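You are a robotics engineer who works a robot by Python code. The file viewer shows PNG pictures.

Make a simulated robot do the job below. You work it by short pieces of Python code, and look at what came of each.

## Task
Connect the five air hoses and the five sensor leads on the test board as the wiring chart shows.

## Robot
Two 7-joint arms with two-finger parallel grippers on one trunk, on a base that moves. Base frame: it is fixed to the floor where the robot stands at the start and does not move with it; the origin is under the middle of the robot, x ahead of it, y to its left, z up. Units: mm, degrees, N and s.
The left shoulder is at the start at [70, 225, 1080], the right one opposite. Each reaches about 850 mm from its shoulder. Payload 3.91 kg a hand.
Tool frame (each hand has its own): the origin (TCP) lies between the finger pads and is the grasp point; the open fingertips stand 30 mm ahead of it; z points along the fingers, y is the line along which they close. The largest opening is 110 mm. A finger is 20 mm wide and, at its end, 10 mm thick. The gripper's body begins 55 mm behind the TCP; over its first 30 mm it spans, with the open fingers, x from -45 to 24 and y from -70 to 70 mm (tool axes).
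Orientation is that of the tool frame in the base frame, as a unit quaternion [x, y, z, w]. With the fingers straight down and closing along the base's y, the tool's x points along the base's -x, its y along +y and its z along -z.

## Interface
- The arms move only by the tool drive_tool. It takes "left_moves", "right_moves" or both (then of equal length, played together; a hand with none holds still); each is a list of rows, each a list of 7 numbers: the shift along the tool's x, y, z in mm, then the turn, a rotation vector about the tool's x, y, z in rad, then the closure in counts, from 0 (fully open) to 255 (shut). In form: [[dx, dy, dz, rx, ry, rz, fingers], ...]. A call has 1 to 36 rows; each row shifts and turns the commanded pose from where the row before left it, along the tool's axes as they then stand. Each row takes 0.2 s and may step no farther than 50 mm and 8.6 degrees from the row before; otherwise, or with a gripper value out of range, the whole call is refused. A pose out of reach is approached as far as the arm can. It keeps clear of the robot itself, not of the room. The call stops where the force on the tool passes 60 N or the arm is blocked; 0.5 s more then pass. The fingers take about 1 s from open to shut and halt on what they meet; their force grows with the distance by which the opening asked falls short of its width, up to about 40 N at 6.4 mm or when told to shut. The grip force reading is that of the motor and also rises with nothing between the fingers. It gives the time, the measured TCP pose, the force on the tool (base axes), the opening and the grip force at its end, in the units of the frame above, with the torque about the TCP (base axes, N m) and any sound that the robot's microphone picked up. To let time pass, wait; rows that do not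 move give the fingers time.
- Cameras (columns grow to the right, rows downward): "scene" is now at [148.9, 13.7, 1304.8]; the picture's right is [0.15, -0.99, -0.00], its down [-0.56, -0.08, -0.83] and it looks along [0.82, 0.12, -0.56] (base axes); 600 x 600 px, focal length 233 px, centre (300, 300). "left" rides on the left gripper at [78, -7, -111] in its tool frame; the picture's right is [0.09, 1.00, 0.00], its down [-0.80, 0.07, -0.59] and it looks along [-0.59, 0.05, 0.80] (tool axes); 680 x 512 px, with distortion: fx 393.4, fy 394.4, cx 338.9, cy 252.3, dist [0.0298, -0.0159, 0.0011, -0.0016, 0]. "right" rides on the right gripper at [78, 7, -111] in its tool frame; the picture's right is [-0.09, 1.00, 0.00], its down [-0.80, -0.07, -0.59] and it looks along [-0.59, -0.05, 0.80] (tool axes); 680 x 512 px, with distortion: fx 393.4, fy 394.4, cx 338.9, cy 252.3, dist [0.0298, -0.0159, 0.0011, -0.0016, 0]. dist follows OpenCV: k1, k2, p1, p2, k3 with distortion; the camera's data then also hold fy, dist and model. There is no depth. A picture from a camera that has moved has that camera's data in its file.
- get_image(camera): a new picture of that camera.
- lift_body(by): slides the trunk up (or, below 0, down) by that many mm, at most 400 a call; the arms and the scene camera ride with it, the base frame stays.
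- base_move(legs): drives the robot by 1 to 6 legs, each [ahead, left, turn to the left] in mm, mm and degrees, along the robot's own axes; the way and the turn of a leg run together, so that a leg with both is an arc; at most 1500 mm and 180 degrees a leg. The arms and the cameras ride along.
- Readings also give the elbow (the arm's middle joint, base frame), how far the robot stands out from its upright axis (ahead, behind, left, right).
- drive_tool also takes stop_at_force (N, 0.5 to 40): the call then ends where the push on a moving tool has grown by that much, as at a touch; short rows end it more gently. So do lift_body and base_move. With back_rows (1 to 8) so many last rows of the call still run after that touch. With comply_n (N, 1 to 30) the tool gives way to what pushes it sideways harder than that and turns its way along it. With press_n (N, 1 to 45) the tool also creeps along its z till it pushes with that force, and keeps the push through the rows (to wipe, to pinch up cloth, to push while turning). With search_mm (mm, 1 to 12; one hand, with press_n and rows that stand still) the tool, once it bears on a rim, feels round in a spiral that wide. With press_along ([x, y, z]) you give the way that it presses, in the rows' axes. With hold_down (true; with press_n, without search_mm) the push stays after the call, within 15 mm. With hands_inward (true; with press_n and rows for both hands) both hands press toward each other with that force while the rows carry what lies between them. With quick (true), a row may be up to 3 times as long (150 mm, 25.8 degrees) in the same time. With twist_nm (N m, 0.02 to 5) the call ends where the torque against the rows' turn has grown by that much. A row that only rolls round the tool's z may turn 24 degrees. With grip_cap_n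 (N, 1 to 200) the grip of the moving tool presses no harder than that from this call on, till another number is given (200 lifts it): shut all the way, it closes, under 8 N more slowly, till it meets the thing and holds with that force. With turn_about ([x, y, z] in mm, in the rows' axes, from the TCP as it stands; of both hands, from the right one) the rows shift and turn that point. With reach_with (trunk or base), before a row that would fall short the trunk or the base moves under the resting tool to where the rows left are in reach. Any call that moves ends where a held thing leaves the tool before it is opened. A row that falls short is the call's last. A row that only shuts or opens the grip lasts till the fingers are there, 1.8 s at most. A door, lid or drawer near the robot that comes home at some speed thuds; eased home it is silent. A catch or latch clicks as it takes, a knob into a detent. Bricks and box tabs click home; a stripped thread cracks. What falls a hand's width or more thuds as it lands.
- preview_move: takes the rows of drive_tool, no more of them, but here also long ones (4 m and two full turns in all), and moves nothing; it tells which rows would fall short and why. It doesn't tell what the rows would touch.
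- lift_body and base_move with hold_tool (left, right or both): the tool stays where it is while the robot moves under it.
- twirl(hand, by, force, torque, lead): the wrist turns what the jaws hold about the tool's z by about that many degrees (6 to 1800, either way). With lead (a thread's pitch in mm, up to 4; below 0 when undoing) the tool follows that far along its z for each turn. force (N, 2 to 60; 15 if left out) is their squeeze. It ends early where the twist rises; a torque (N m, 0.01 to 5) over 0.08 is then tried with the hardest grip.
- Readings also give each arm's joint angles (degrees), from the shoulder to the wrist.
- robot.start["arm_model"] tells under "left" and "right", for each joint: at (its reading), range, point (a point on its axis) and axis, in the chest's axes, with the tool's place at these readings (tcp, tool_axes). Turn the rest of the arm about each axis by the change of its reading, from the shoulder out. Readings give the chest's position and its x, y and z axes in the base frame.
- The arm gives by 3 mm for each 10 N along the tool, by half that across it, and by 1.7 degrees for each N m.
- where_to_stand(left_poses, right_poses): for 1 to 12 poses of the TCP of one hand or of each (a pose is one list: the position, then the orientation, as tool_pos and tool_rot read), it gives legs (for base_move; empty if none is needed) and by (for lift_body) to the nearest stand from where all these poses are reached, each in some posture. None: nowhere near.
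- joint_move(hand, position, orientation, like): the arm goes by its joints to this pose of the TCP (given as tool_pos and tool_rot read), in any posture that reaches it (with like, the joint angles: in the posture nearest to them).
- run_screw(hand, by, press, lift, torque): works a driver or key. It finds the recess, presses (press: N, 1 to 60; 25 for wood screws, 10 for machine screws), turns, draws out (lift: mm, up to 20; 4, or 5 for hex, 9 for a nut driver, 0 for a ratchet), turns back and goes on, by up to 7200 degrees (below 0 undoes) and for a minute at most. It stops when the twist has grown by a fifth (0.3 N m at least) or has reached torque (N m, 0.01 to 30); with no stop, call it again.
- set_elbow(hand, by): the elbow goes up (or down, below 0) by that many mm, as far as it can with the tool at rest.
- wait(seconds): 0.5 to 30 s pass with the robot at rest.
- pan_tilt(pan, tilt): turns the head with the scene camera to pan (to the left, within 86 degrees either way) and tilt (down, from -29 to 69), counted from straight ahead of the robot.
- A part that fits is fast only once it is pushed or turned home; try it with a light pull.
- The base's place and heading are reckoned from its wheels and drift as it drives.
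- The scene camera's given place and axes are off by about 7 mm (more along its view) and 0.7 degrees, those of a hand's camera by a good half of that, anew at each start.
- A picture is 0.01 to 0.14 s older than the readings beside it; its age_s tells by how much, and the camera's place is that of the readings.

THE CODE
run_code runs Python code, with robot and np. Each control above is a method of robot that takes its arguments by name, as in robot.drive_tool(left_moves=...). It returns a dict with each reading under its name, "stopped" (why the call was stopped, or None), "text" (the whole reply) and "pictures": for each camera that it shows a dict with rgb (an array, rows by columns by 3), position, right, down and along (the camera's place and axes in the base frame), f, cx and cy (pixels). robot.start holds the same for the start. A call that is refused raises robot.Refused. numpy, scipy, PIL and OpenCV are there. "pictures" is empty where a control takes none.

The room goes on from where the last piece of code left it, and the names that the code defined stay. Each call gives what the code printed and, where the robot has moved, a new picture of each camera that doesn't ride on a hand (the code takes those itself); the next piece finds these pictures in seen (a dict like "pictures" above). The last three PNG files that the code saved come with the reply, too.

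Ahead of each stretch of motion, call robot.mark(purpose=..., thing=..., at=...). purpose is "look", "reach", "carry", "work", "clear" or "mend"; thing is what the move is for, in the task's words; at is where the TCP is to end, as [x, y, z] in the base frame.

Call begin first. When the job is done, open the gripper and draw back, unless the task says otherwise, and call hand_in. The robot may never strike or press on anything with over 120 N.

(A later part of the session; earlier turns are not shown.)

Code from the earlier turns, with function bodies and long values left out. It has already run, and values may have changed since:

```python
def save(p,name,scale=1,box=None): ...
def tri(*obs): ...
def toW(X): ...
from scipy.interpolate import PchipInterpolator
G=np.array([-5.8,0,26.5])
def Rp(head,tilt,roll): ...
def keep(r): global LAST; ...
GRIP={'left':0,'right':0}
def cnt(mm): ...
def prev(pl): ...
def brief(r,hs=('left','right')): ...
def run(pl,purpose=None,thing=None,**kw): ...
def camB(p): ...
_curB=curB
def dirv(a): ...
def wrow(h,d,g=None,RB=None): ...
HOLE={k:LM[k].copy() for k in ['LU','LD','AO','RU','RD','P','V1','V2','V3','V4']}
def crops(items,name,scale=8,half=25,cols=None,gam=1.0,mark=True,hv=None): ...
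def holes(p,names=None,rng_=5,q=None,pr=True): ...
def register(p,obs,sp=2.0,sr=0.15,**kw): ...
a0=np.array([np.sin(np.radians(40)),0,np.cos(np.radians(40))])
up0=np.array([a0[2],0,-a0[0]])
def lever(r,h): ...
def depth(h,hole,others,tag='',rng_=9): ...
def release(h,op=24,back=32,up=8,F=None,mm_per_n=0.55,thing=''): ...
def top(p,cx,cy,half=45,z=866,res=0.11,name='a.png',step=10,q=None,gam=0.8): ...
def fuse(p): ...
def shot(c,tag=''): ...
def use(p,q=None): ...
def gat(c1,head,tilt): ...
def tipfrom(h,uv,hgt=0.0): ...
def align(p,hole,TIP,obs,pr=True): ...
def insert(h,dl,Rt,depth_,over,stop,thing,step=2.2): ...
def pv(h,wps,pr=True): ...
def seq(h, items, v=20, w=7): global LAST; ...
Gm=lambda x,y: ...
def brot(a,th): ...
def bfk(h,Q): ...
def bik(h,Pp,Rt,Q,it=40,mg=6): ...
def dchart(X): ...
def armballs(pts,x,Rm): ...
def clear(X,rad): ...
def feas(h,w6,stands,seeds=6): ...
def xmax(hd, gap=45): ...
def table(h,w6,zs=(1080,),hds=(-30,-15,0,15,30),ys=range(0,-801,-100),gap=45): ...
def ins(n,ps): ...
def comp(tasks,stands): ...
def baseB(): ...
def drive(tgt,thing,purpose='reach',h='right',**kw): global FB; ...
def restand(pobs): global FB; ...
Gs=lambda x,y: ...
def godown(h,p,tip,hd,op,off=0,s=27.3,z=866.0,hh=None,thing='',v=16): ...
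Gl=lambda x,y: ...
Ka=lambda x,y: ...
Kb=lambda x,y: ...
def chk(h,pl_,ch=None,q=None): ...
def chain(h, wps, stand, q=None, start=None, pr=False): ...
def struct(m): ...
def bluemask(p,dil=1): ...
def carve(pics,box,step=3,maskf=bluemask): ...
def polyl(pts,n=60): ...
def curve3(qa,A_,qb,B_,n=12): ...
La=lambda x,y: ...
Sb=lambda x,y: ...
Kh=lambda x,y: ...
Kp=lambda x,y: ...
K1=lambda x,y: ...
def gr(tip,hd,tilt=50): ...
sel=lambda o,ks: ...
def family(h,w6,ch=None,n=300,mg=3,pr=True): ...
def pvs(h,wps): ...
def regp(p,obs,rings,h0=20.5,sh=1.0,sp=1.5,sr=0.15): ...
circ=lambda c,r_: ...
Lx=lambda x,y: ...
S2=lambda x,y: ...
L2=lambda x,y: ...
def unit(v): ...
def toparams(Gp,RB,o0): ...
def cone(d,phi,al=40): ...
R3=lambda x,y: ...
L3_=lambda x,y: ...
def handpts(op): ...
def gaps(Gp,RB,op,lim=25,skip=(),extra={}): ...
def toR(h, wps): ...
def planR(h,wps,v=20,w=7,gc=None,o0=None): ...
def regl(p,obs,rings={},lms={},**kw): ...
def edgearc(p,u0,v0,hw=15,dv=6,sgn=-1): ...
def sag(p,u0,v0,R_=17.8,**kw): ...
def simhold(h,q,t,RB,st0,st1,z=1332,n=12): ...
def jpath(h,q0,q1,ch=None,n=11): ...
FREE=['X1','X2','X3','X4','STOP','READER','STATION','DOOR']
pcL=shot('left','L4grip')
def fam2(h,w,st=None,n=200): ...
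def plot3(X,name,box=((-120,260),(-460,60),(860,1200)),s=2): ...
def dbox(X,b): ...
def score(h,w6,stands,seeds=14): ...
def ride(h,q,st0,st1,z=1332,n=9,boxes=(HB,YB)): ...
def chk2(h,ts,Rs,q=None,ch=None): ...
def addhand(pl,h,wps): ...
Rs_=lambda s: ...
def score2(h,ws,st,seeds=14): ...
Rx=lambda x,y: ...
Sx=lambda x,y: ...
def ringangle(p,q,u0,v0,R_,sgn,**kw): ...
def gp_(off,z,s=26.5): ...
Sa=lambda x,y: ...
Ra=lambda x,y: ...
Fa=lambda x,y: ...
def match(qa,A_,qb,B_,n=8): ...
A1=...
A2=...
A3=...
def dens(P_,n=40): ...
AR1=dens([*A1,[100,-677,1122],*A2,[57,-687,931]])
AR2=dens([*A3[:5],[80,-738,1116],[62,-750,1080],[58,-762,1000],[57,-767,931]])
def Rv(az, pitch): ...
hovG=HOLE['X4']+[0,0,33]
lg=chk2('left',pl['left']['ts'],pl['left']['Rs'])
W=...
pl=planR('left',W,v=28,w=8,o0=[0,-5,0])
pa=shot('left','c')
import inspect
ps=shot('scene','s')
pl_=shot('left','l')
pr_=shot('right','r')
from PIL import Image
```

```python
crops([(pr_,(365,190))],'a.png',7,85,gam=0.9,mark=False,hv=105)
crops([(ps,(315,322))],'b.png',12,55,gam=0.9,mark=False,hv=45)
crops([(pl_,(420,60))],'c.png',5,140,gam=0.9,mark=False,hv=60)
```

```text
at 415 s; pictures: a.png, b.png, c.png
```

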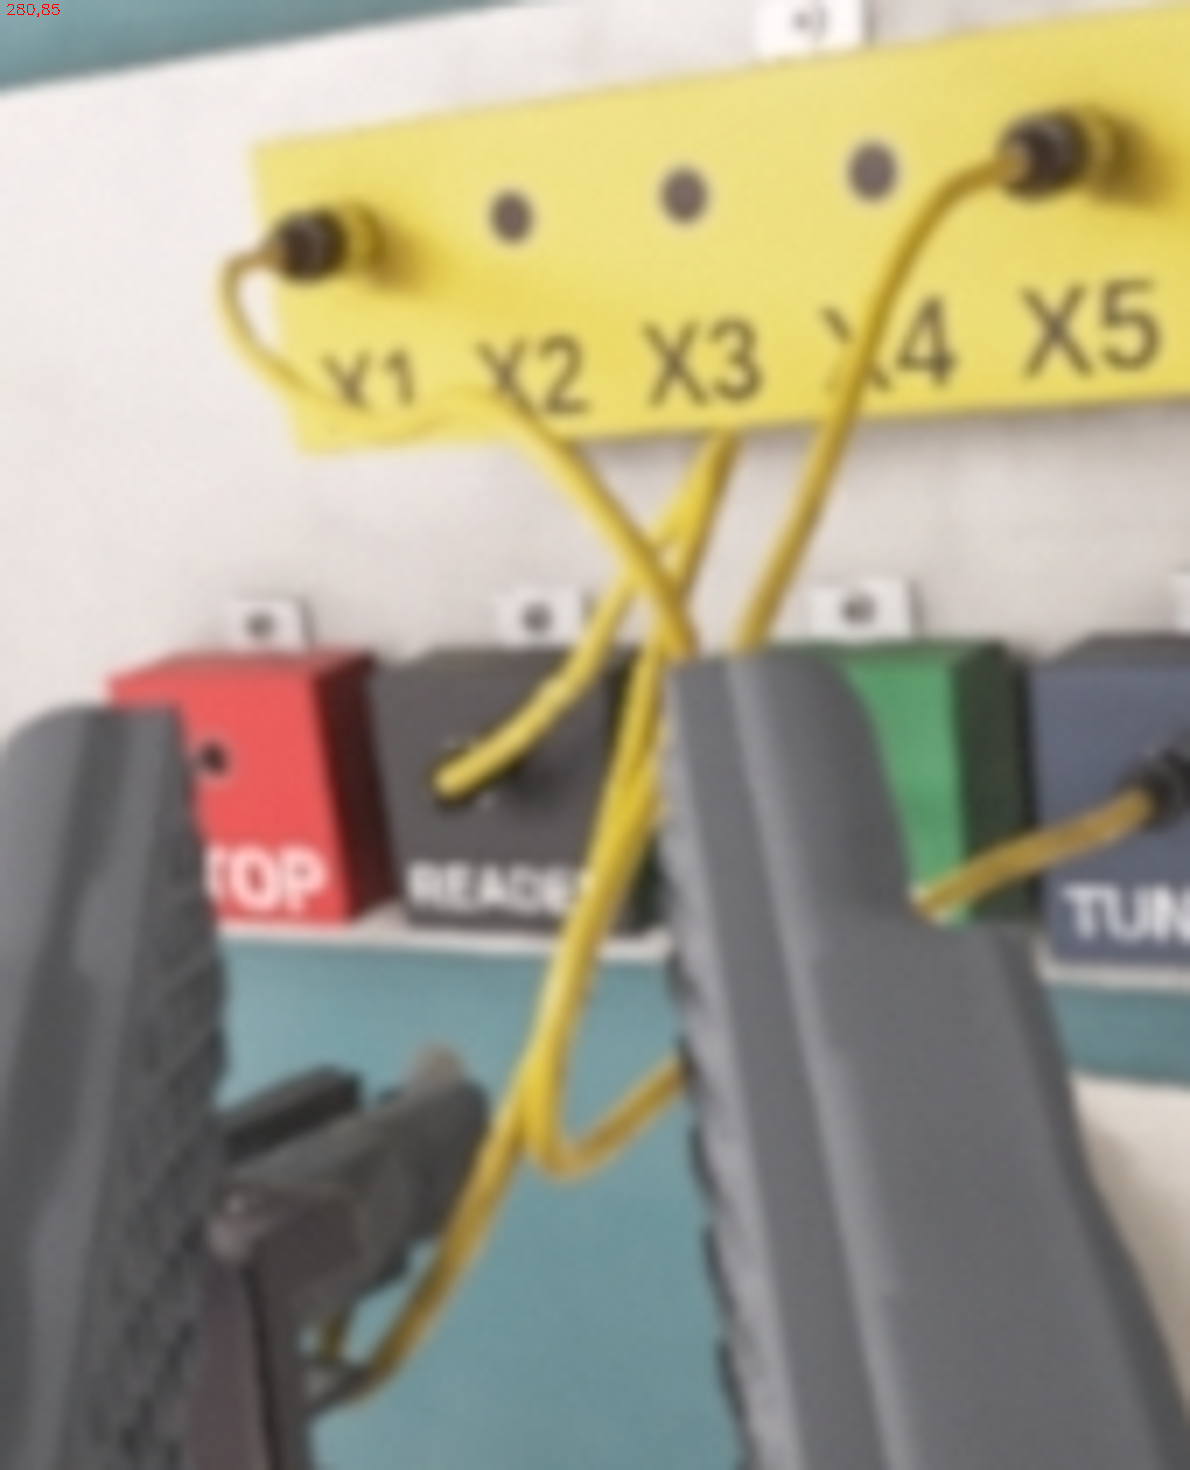

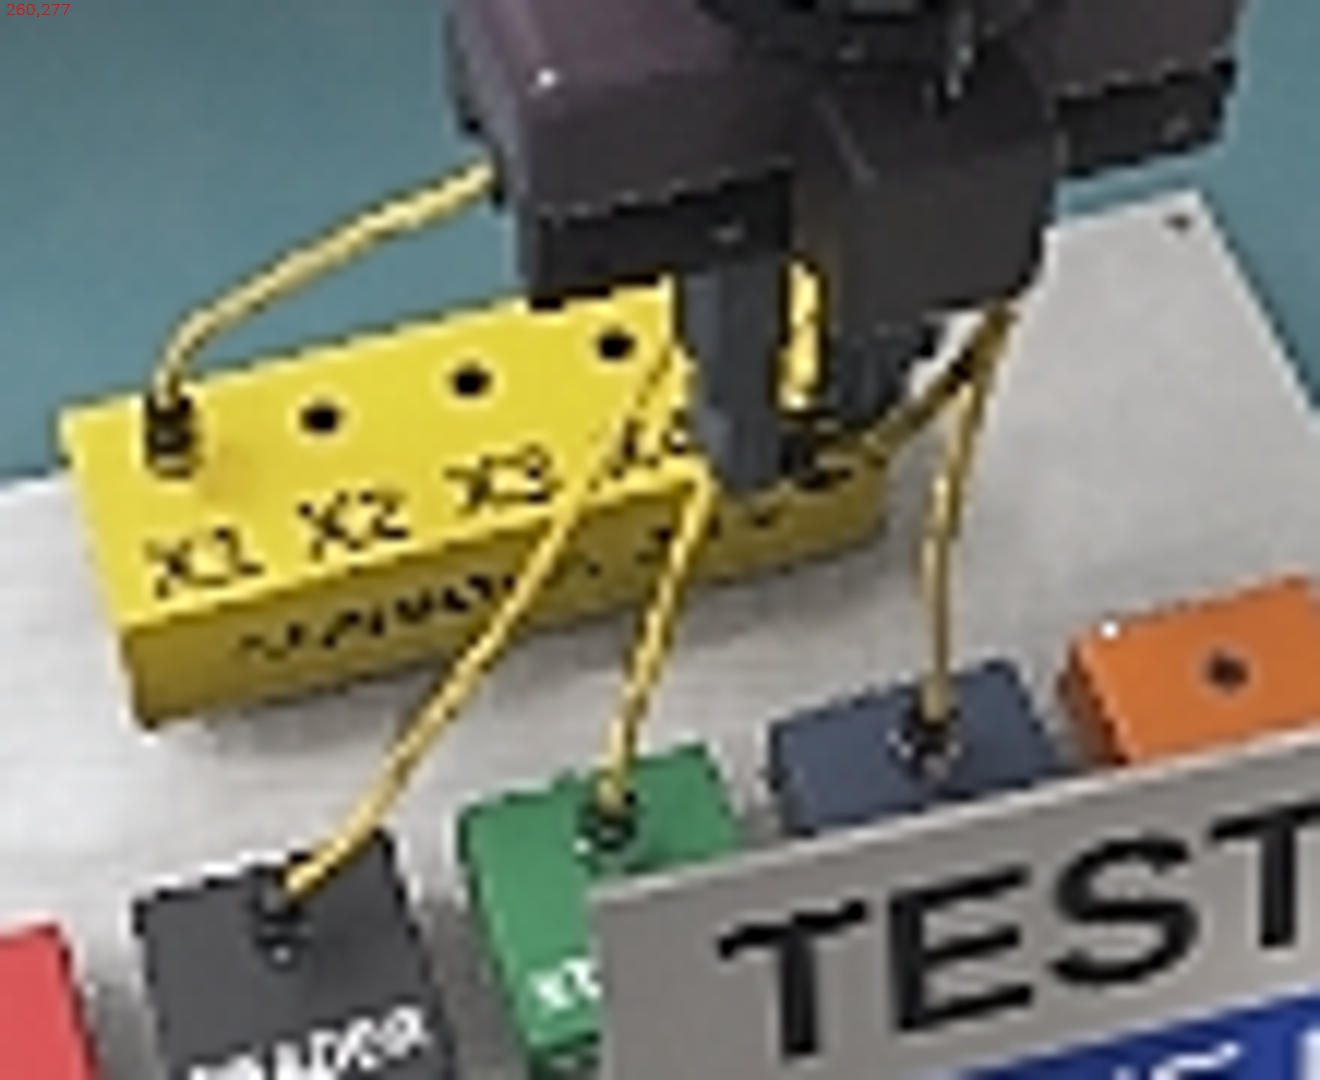

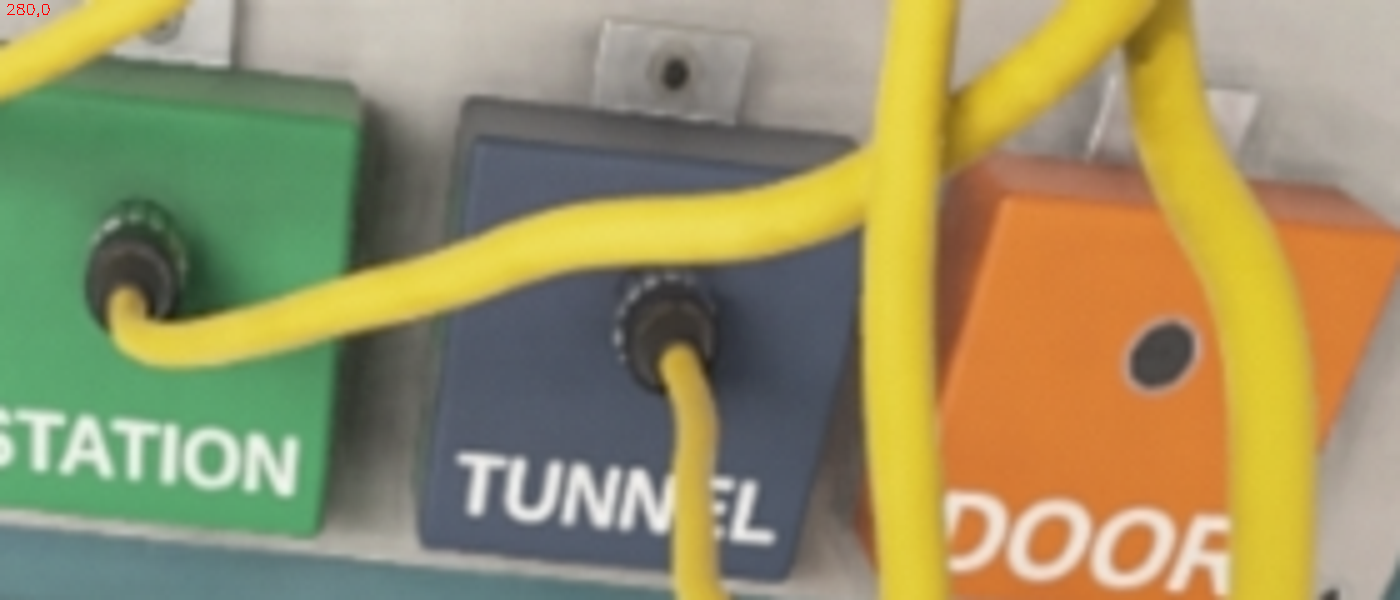

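```python
qs,ql,qr=camB(ps),camB(pl_),camB(pr_)
print(qs['position'],ql['position'],qr['position'])
R_=lambda pts:np.array(pts)/7+[280,85]
S_=lambda pts:np.array(pts)/12+[260,277]
L_=lambda pts:np.array(pts)/2.
def m2(qa,A,qb,Bp,n=12):
    A=polyl(A,n);Bp=polyl(Bp,200)
    for a in A:
        best=None
        for j,b in enumerate(Bp):
            X,e=tri((qa,*a),(qb,*b))
            if best is None or e[0]<best[1]: best=(X,e[0],j)
        print(best[0].round(0),best[1],best[2])
print('reader leg');m2(qs,S_([(290,885),(360,830),(560,520),(680,340)]),qr,R_([(450,780),(570,690),(640,570),(725,440)]),6)
print('held');m2(ql,L_([(835,605),(890,520),(915,450),(927,300),(925,0)]),qr,R_([(725,440),(690,570),(640,690),(590,880),(540,1060),(470,1200),(400,1350),(350,1395)]),8)
print('x1');m2(qs,S_([(170,390),(200,335),(350,240),(490,175)]),qr,R_([(280,250),(230,280),(280,380),(380,430),(490,400),(600,490),(690,640)]),6)
print('station');m2(ql,L_([(612,120),(630,138),(780,95),(900,78),(1010,0)]),qs,S_([(615,800),(660,620),(705,480),(730,380),(760,280)]),6)
print('tunnel');m2(ql,L_([(835,150),(840,240),(870,330),(885,420),(930,460),(1030,370),(1072,250),(1065,130),(1020,30)]),qr,R_([(1020,160),(950,190),(860,350),(750,640),(660,770),(600,900),(545,1080),(560,1165),(680,1080),(930,900),(1150,800)]),12)
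```

```text
[-174.47 -584.52 1524.93] [ 142.54 -706.98 1228.12] [ 194.44 -949.25 1403.28]
reader leg
[  61. -613.  922.] 0.0 7
[  76. -640.  923.] 0.0 59
[  83. -660.  957.] 0.0 54
[  90. -678.  989.] 0.0 49
[  97. -696. 1017.] 0.0 46
[ 103. -713. 1044.] 0.0 45
held
[  44. -742. 1138.] 0.2 183
[  56. -749. 1133.] 0.1 162
[  68. -752. 1124.] 0.0 141
[  77. -754. 1112.] 0.0 120
[  88. -753. 1102.] 0.2 99
[  99. -753. 1090.] 0.2 79
[ 110. -752. 1079.] 0.1 60
[ 121. -751. 1066.] 0.1 40
x1
[ 173. -615.  960.] 0.1 0
[ 168. -627.  990.] 0.0 21
[ 163. -642. 1007.] 0.1 31
[ 159. -657. 1024.] 0.1 41
[ 155. -672. 1036.] 0.0 54
[ 152. -687. 1046.] 0.1 68
station
[  57. -690.  930.] 0.0 2
[  84. -714. 1019.] 0.0 124
[ 102. -728. 1061.] 0.1 199
[ 106. -738. 1056.] 7.6 199
[ 111. -746. 1050.] 14.0 199
[ 119. -754. 1042.] 19.3 199
tunnel
[  59. -767.  945.] 0.1 194
[  61. -757. 1016.] 0.0 167
[  61. -756. 1057.] 0.1 151
[  70. -749. 1105.] 0.0 113
[  62. -754. 1114.] 0.1 122
[  70. -760. 1122.] 0.0 119
[  72. -772. 1109.] 0.2 140
[  78. -781. 1095.] 0.1 154
[  84. -790. 1076.] 0.0 170
[  86. -803. 1036.] 0.0 194
[ 113. -768. 1092.] 0.1 74
[ 119. -767. 1073.] 0.0 64
at 415 s; pictures: none, as the robot has not moved
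```

```python
W2=[([85,-708,1125],Rv(0,-10)),([150,-710,1122],Rv(6,-18)),([190,-714,1085],Rv(14,-27))]
pl2=planR('left',W2,o0=[-160,30,-180]);prev(pl2)
pv('left',W2) if False else None
r=run(pl2,'carry','sensor lead READER-X4')
ps=shot('scene','s');pl_=shot('left','l');pr_=shot('right','r')
crops([(ps,(320,310))],'a.png',8,75,gam=0.9,mark=False,hv=65)
save(pl_,'b.png',2)
crops([(pr_,(380,160))],'c.png',4,160,gam=0.9,mark=False,hv=140)
```

```text
11 rows; every row is in reach
t 418.7 stopped None left joints allow a turn about the tool's z of: [200.0, -180.0]
  left G [ 190.5 -712.4 1085.8 -165.8   26.7 -179.7] F [ 0.2  0.7 -0.5] w 12.1 gf 39.5 q [ 108   -3 -128   53  -69   63   -2] elb [  97. -465. 1412.]
at 419 s; pictures: scene, a.png, b.png, c.png
```

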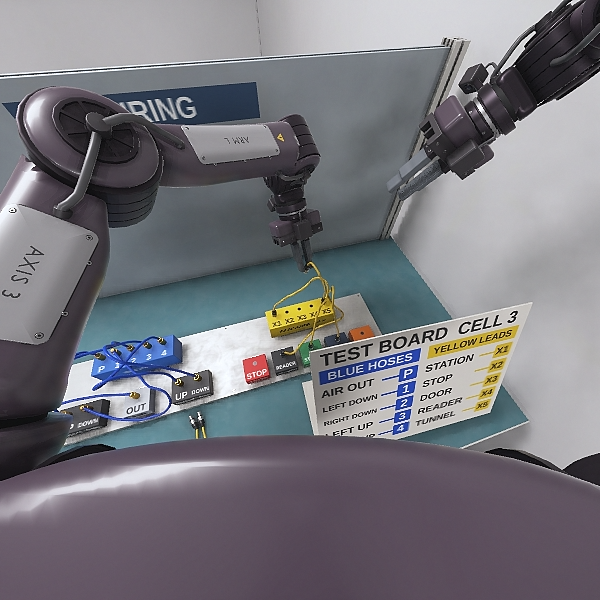

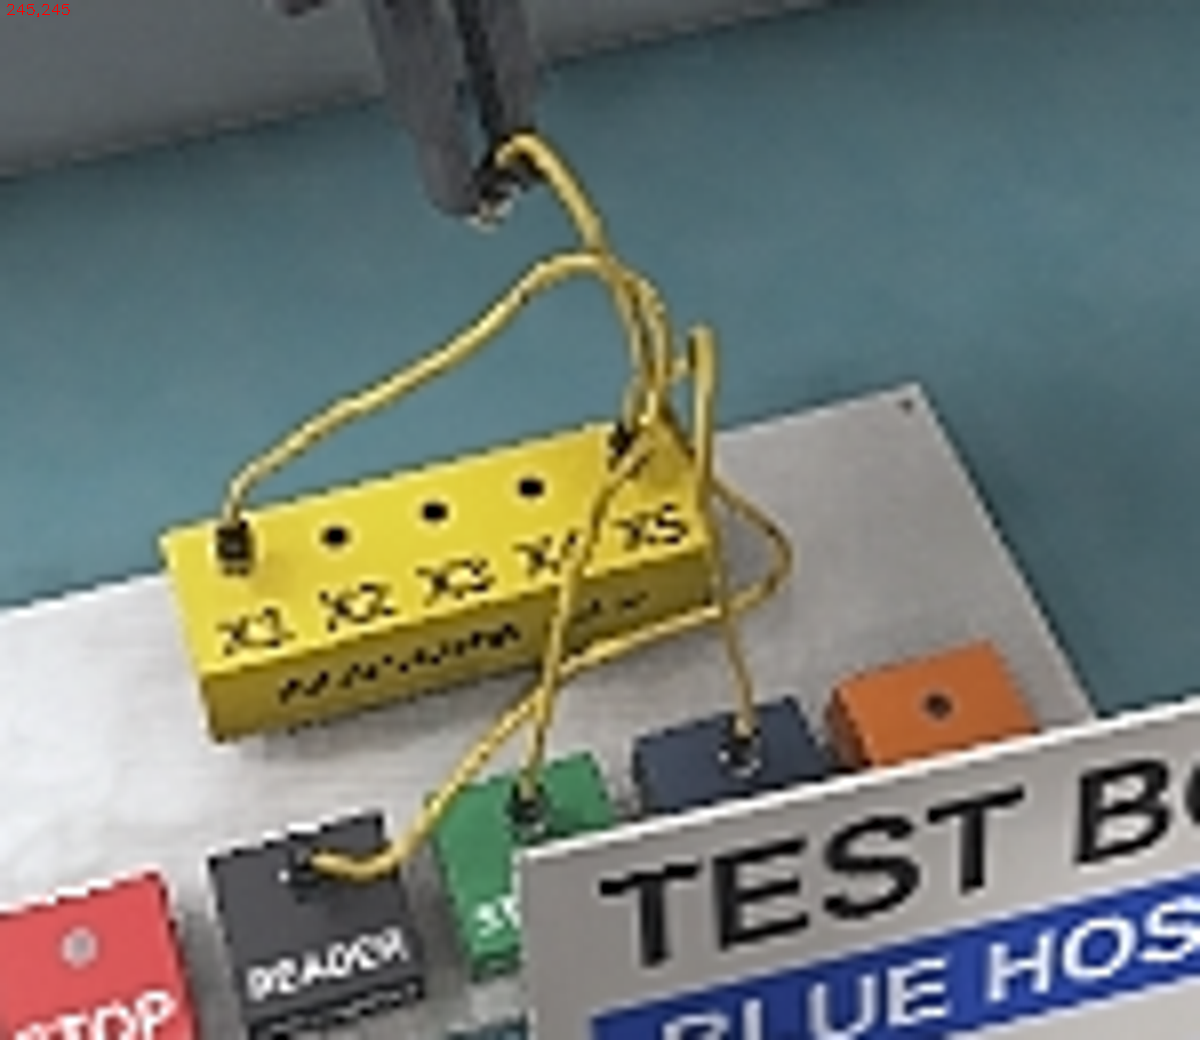

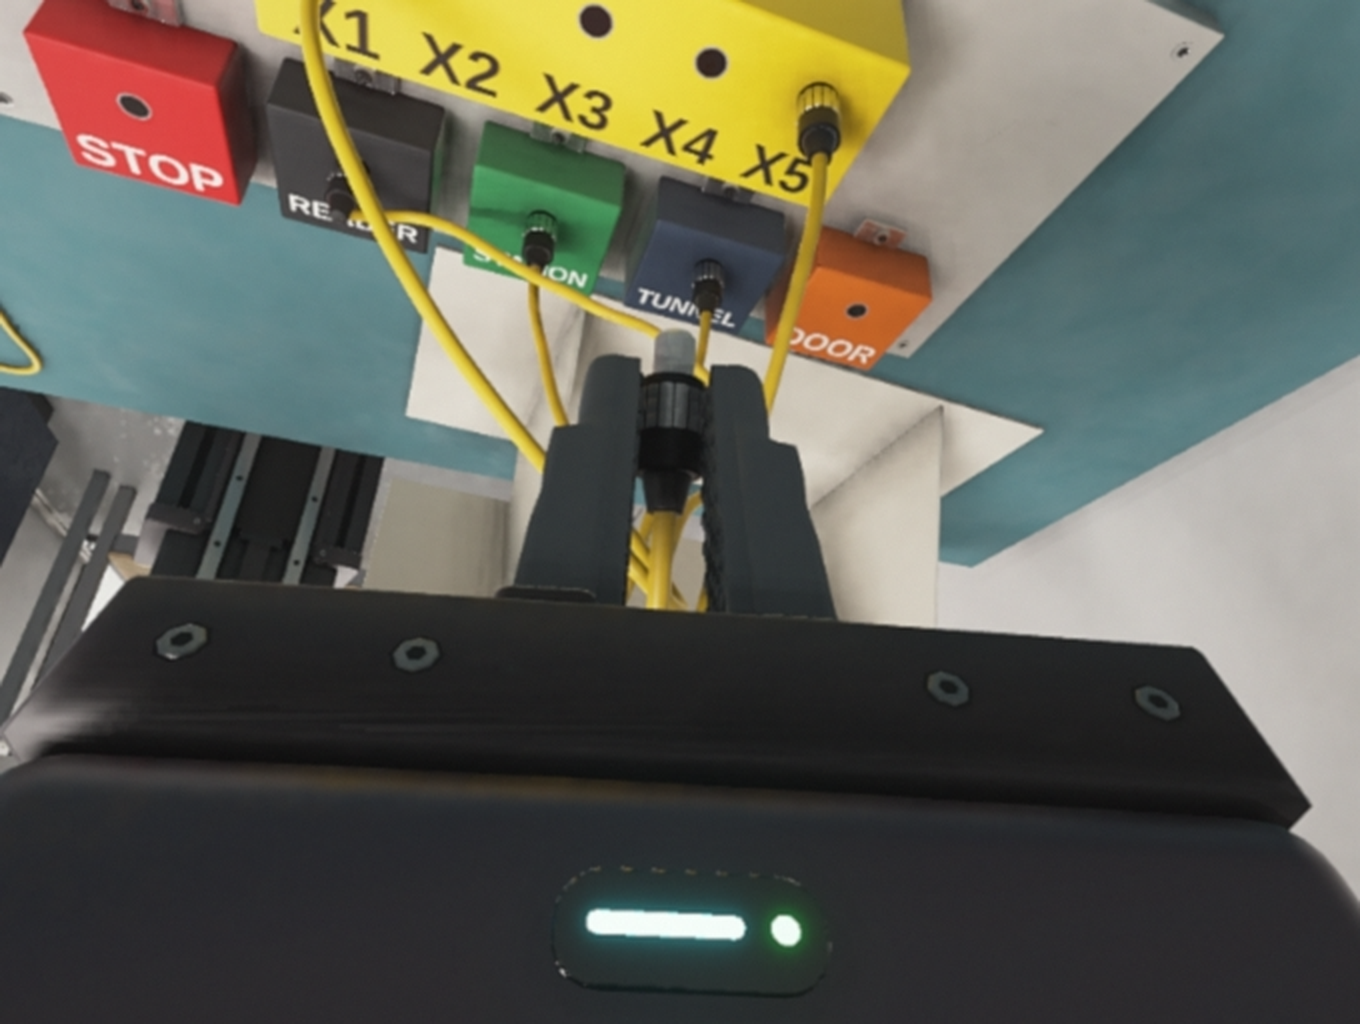

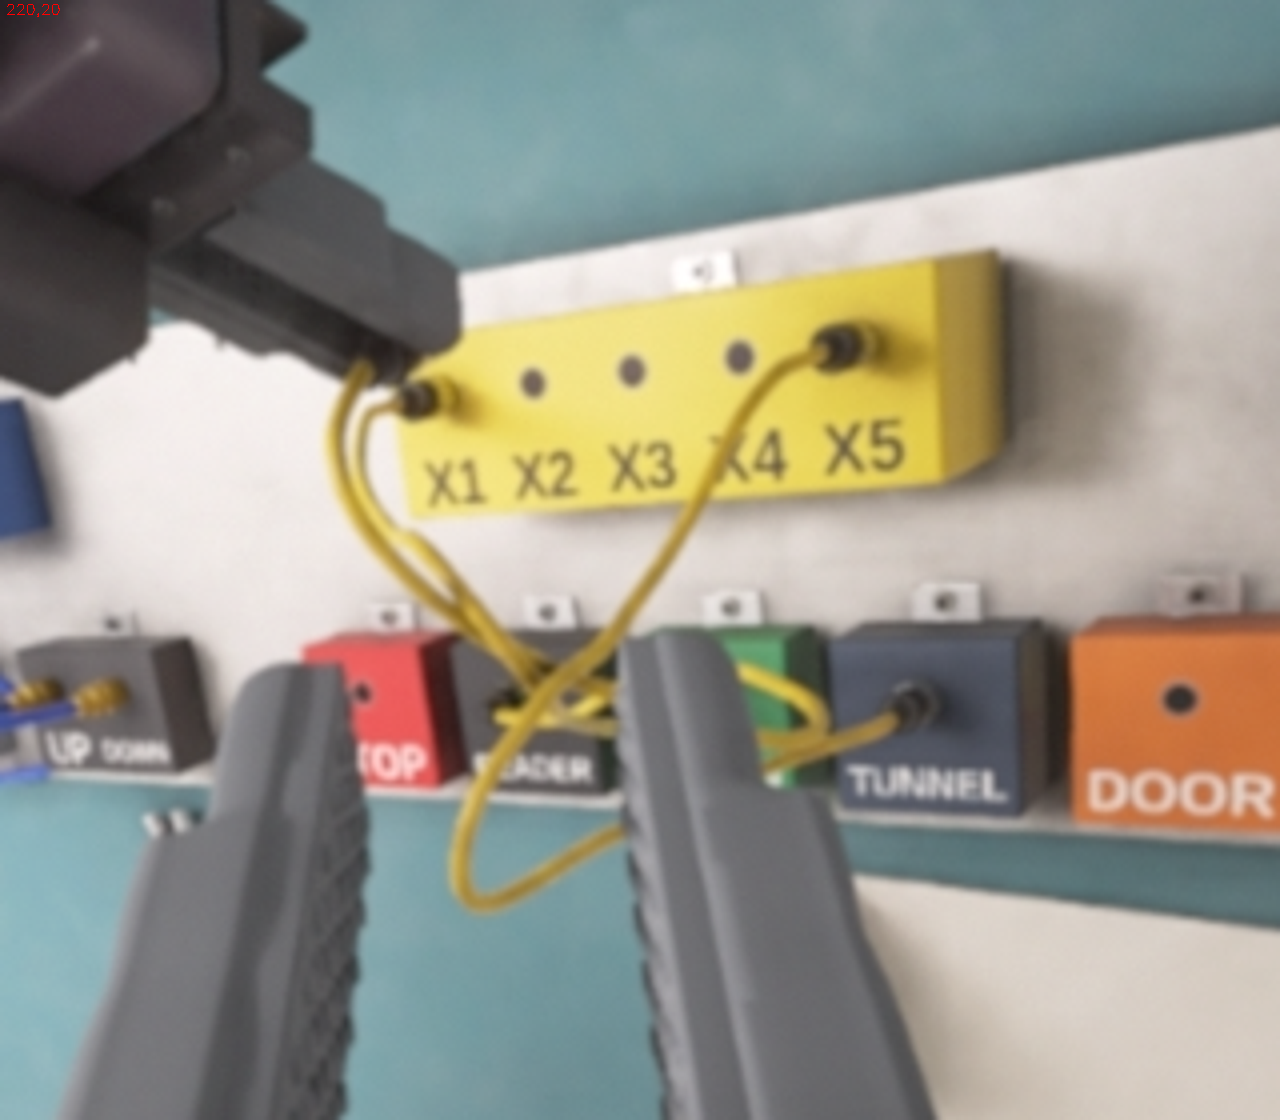

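```python
hovG=HOLE['X4']+[0,0,33]
W2=[([186,-720,1030],Rv(24,-35)),([176,-724,990],Rv(31,-39.5)),(hovG,Rv(32,-40))]
pl2=planR('left',W2,v=16,o0=[-148,40,-180]);prev(pl2)
r=run(pl2,'carry','sensor lead READER-X4')
ps=shot('scene','s');pa=shot('left','l');pr_=shot('right','r')
o=holes(pa,FREE)
crops([(ps,(320,310))],'a.png',8,75,gam=0.9,mark=False,hv=65)
crops([(pa,(340,175))],'b.png',8,70,gam=0.8,mark=False,hv=60)
crops([(pr_,(380,160))],'c.png',4,160,gam=0.9,mark=False,hv=140)
```

```text
9 rows; every row is in reach
t 421.0 stopped None left joints allow a turn about the tool's z of: [230.0, -180.0]
  left G [ 172.3 -727.6  964.8 -148.1   39.9 -180.4] F [-0.1 -0.2 -0.4] w 12.1 gf 40.2 q [  85    5 -114   49  -62   51   10] elb [ 119. -430. 1302.]
X2 [-0.4 -2. ] 1.03 0.77 | X3 [-0.5 -2.5] 0.90 0.75 | X4 [-0.5 -2.9] 0.61 0.71 | DOOR [ 2.3 -4.7] 0.14 0.25 |
at 421 s; pictures: scene, a.png, b.png, c.png
```

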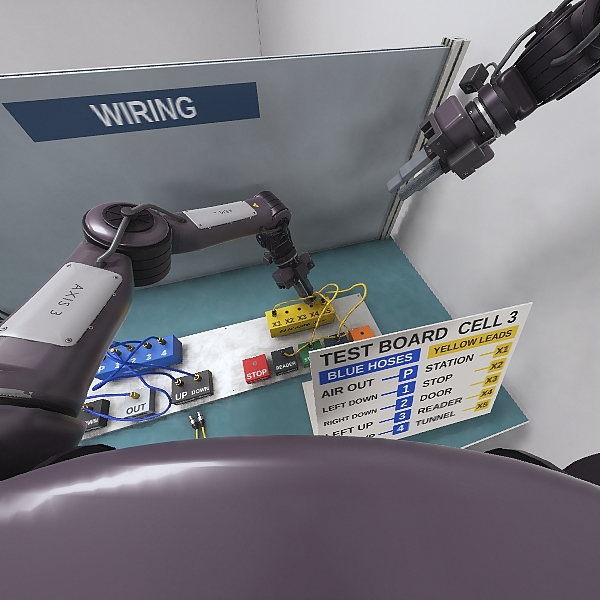

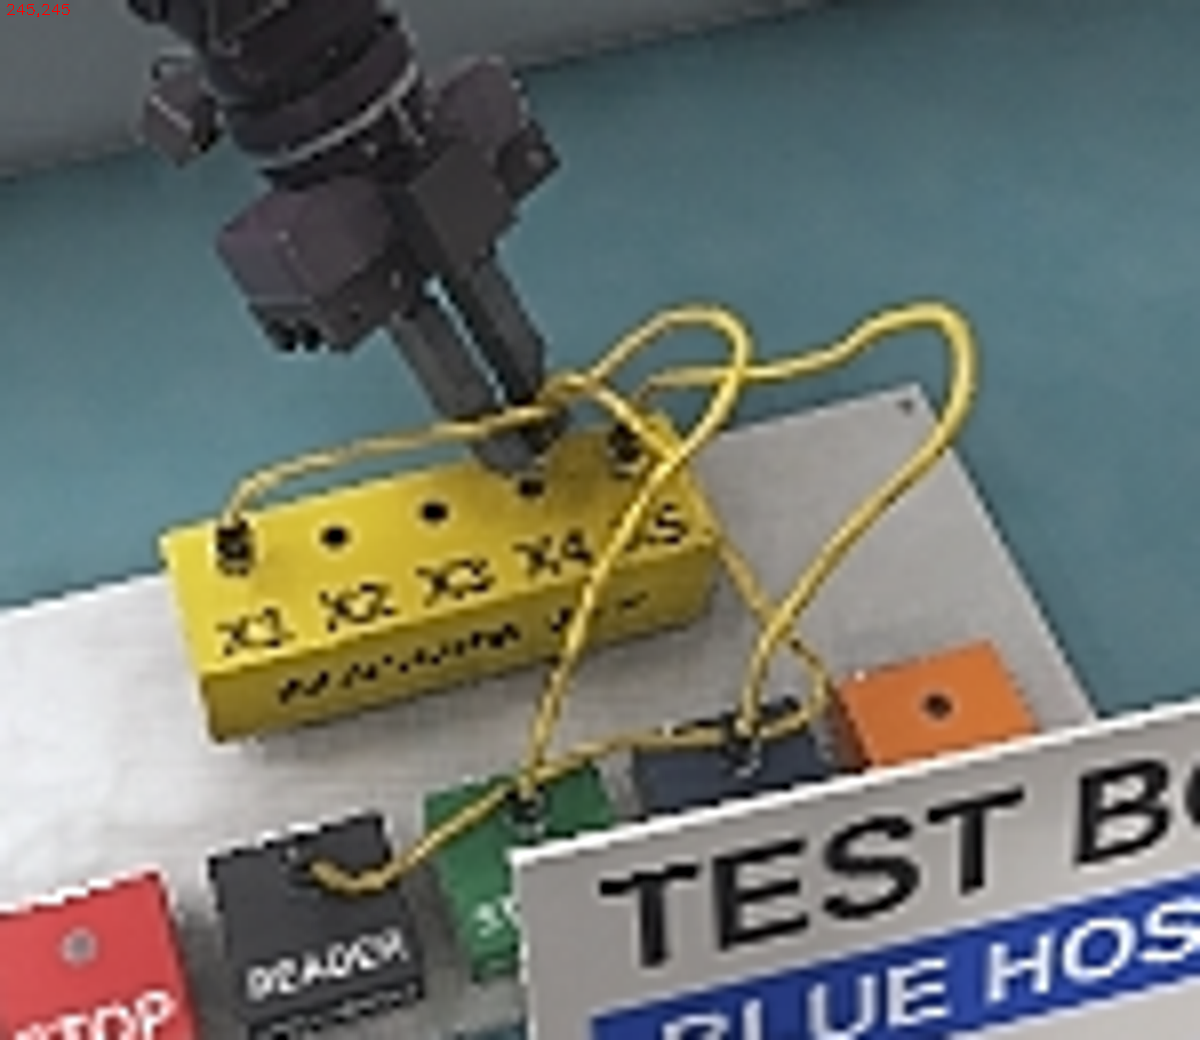

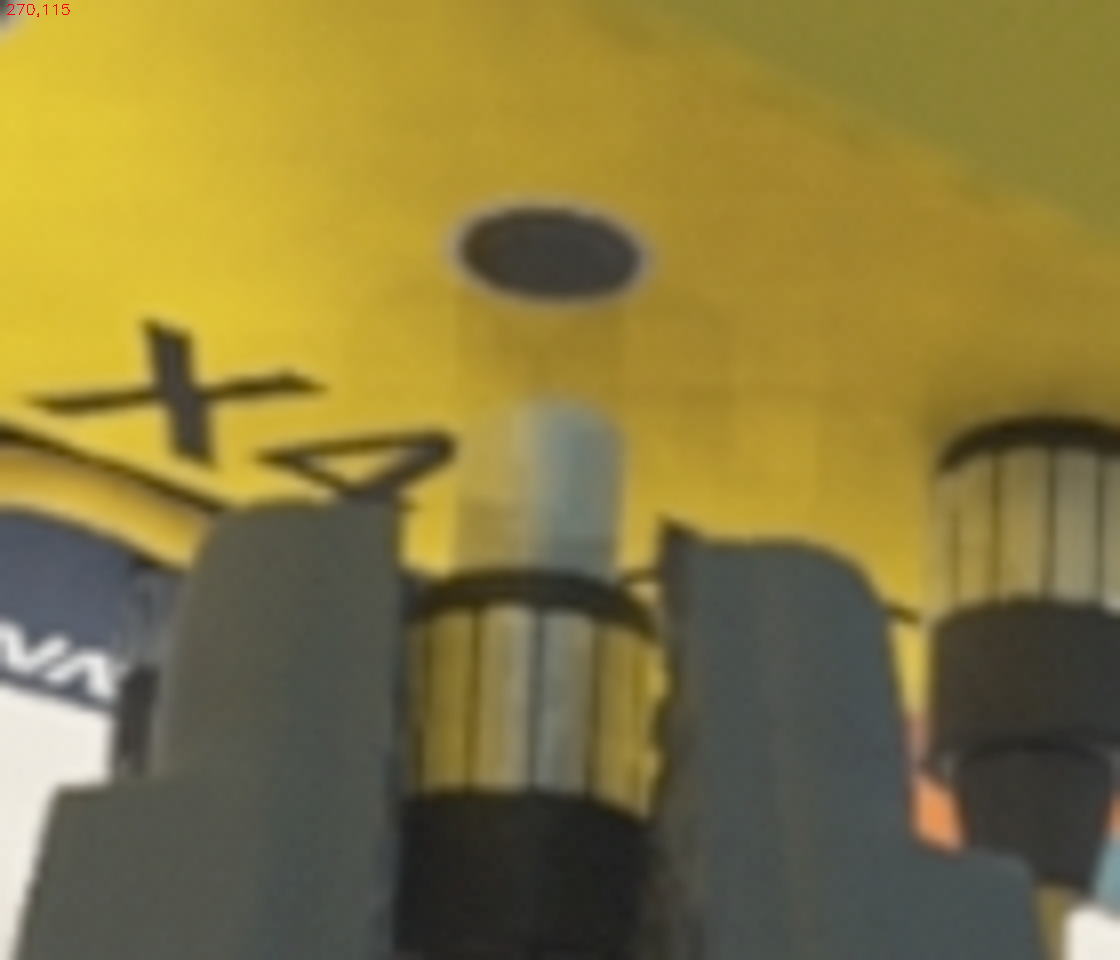

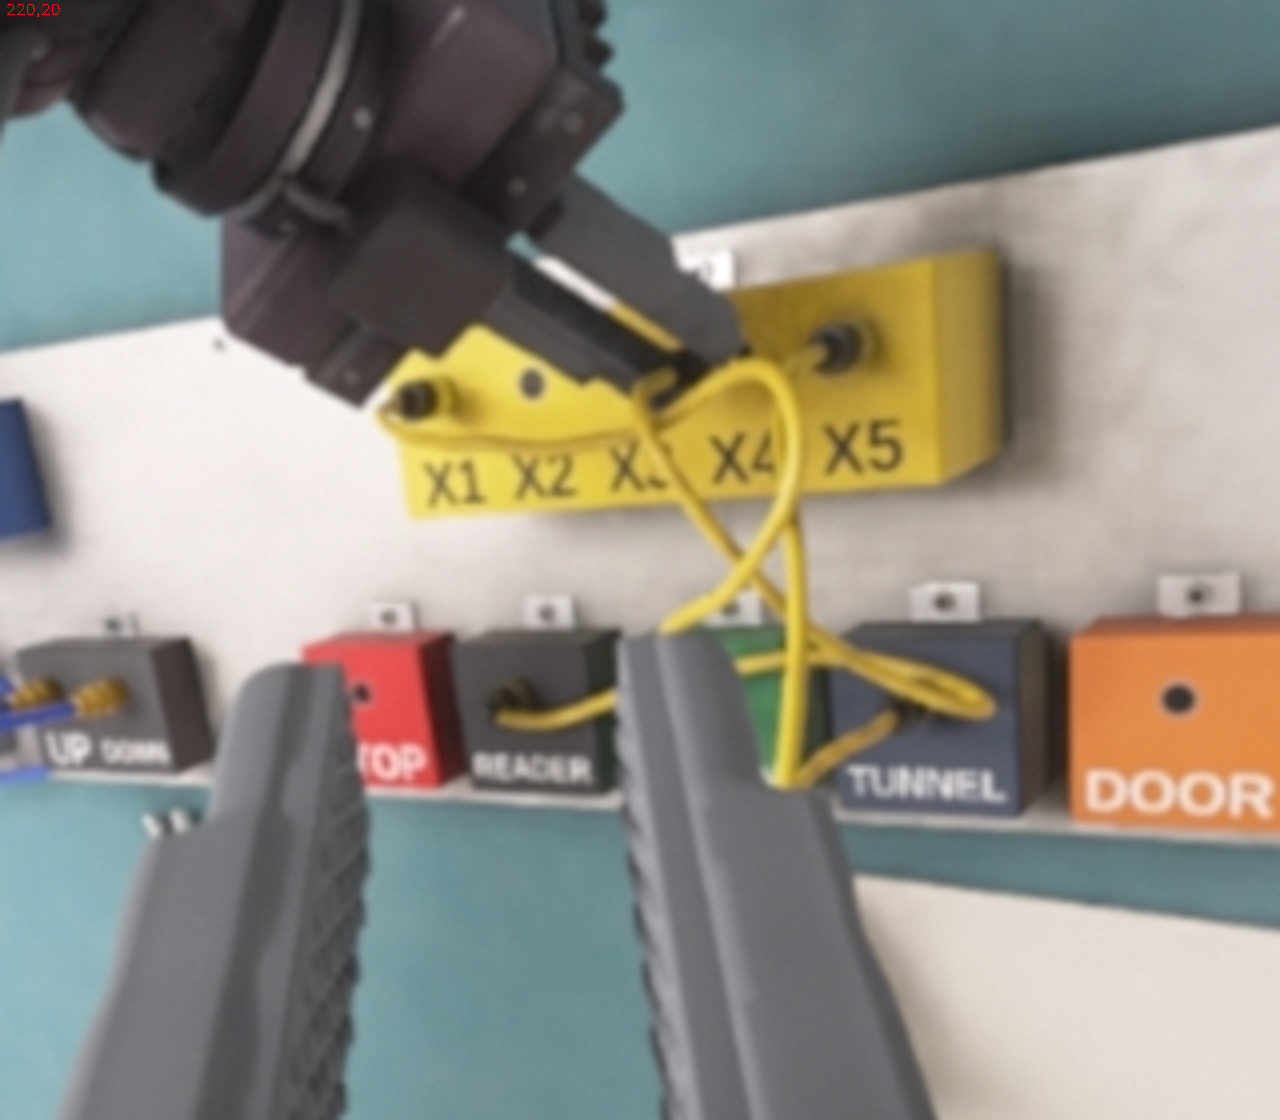

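```python
TIP,s=tipfrom('left',(337.4,164.3),0.0);print(TIP,s,tipfrom('left',(338.5,153),0.0))
hp=handpts(12);print({k:float(((v-G)@a0).max().round(1)) for k,v in hp.items()})
dl,t,Rt=align(pa,'X4',TIP,o)
crops([(pa,(340,190)),(pcL,(340,190))],'a.png',6,50,gam=0.8,mark=False,hv=70)
```

```text
[ 9.45 -0.19 44.67] 23.72092935488434 (array([12.87, -0.03, 48.75]), 29.043962501172764)
{'f+1': 12.8, 'f-1': 12.8, 'body': -43.3, 'cam': -23.1, 'wrist': -71.9}
reg shift [-0.93  1.69 -0.85] [-0.05  0.05  0.04] res [ 0.   0.1 -0.  -0.1 -0.   0. ]
delta [-0.28  0.13 -8.52] axis [-0.    0.01 -1.  ]
at 421 s; pictures: a.png
```

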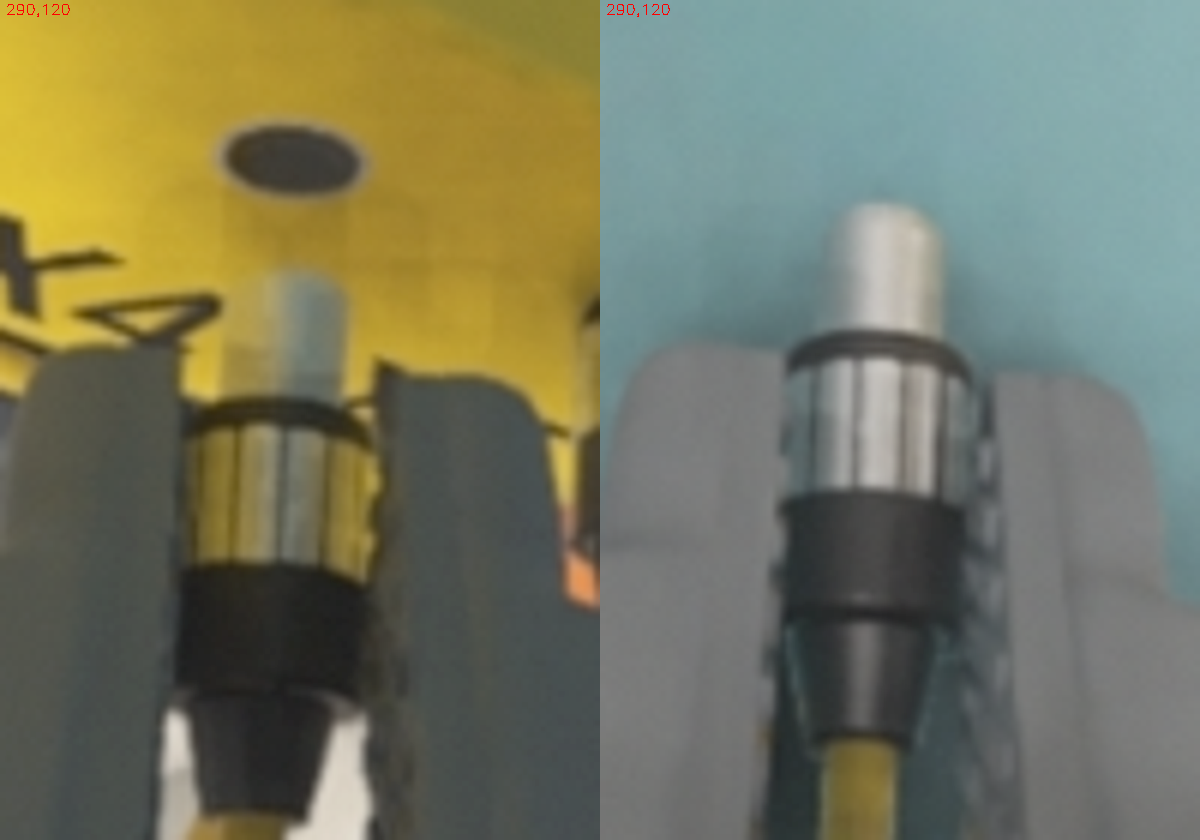

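```python
print(tipfrom('left',(337.4,164.8),3.7),tipfrom('left',(337,186.3),6.3),tipfrom('left',(337,190.5),6.3))
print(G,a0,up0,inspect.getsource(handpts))
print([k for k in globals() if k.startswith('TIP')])
```

```text
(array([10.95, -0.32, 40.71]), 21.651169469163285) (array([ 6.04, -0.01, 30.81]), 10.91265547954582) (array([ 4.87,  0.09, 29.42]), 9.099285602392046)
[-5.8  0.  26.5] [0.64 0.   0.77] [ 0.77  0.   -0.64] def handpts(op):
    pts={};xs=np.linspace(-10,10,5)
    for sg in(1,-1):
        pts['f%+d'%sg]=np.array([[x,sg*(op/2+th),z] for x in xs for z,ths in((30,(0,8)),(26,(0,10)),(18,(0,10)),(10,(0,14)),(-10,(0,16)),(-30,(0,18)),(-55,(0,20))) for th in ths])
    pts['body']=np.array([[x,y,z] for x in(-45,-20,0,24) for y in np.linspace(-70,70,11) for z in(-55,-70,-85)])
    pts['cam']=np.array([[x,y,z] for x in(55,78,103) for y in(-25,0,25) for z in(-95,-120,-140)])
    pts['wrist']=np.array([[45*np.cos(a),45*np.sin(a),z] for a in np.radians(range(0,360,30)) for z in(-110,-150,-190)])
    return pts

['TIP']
at 421 s; pictures: none, as the robot has not moved
```

```python
r=insert('left',dl,Rt,11,6,14,'sensor lead READER-X4',step=2.4)
pb=shot('left','l')
crops([(pb,(380,190))],'a.png',6,90,gam=0.8,mark=False,hv=70)
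```

```text
t 423.7 stopped None left joints allow a turn about the tool's z of: [220.0, -190.0]
  left G [ 171.5 -727.5  944.  -147.8   40.5 -180. ] F [-0.1 -0.7 12.5] w 12.1 gf 40.0 q [  83    3 -116   45  -60   53    8] elb [ 114. -433. 1290.]
at 424 s; pictures: scene, a.png
```

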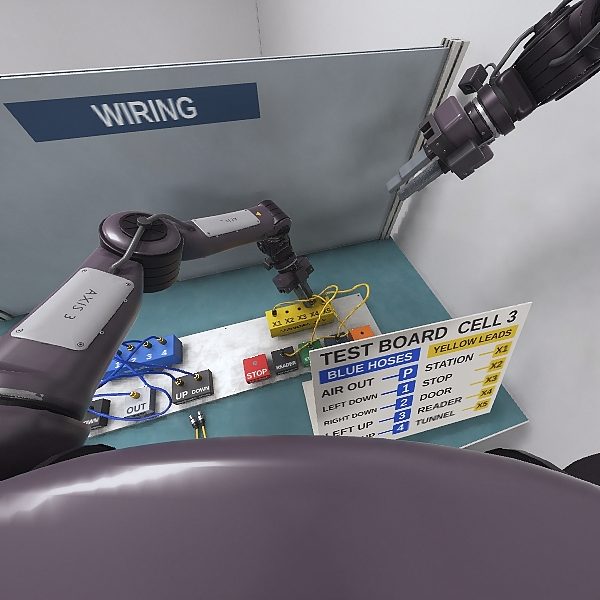

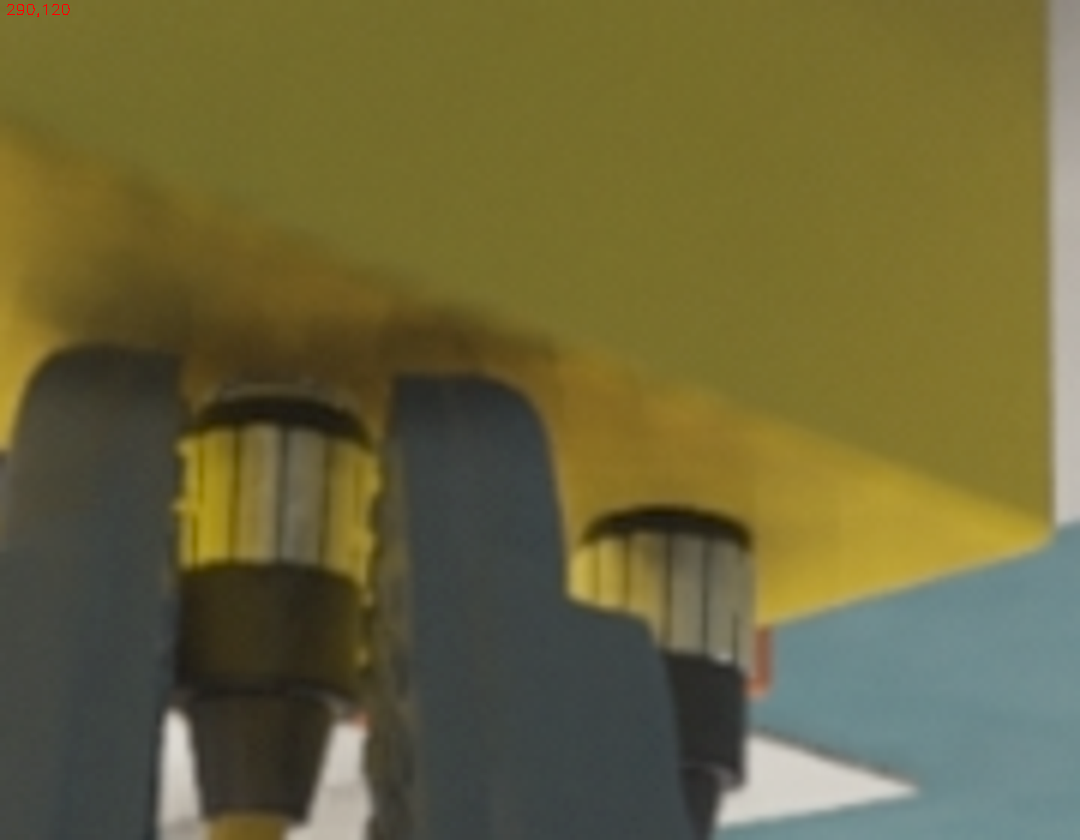

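```python
h='left';t_,RB=_curB(h);un=(12.5-2)*0.55;c=cnt(17);g0=GRIP[h]
rows=[wrow(h,[0,0,un/2],RB=RB),wrow(h,[0,0,un/2],RB=RB),[0,0,0,0,0,0,c],wrow(h,[0,0,2.5],c,RB),wrow(h,[0,0,2.7],c,RB),wrow(h,[0,0,0],c,RB)]
robot.mark(purpose='work',thing='sensor lead READER-X4',at=list(map(float,toW(t_+[0,0,5.5]))))
r=keep(robot.drive_tool(left_moves=rows));GRIP[h]=c;brief(r,[h])
pb=shot('left','l')
crops([(pb,(380,190))],'a.png',6,90,gam=0.8,mark=False,hv=70)
```

```text
t 425.7 stopped None left joints allow a turn about the tool's z of: [220.0, -180.0]
  left G [ 171.2 -726.3  950.  -148.2   40.  -180.5] F [-0.9 -0.7  0.1] w 16.6 gf 0.0 q [  84    4 -115   47  -61   52    9] elb [ 112. -431. 1295.]
at 426 s; pictures: scene, a.png
```

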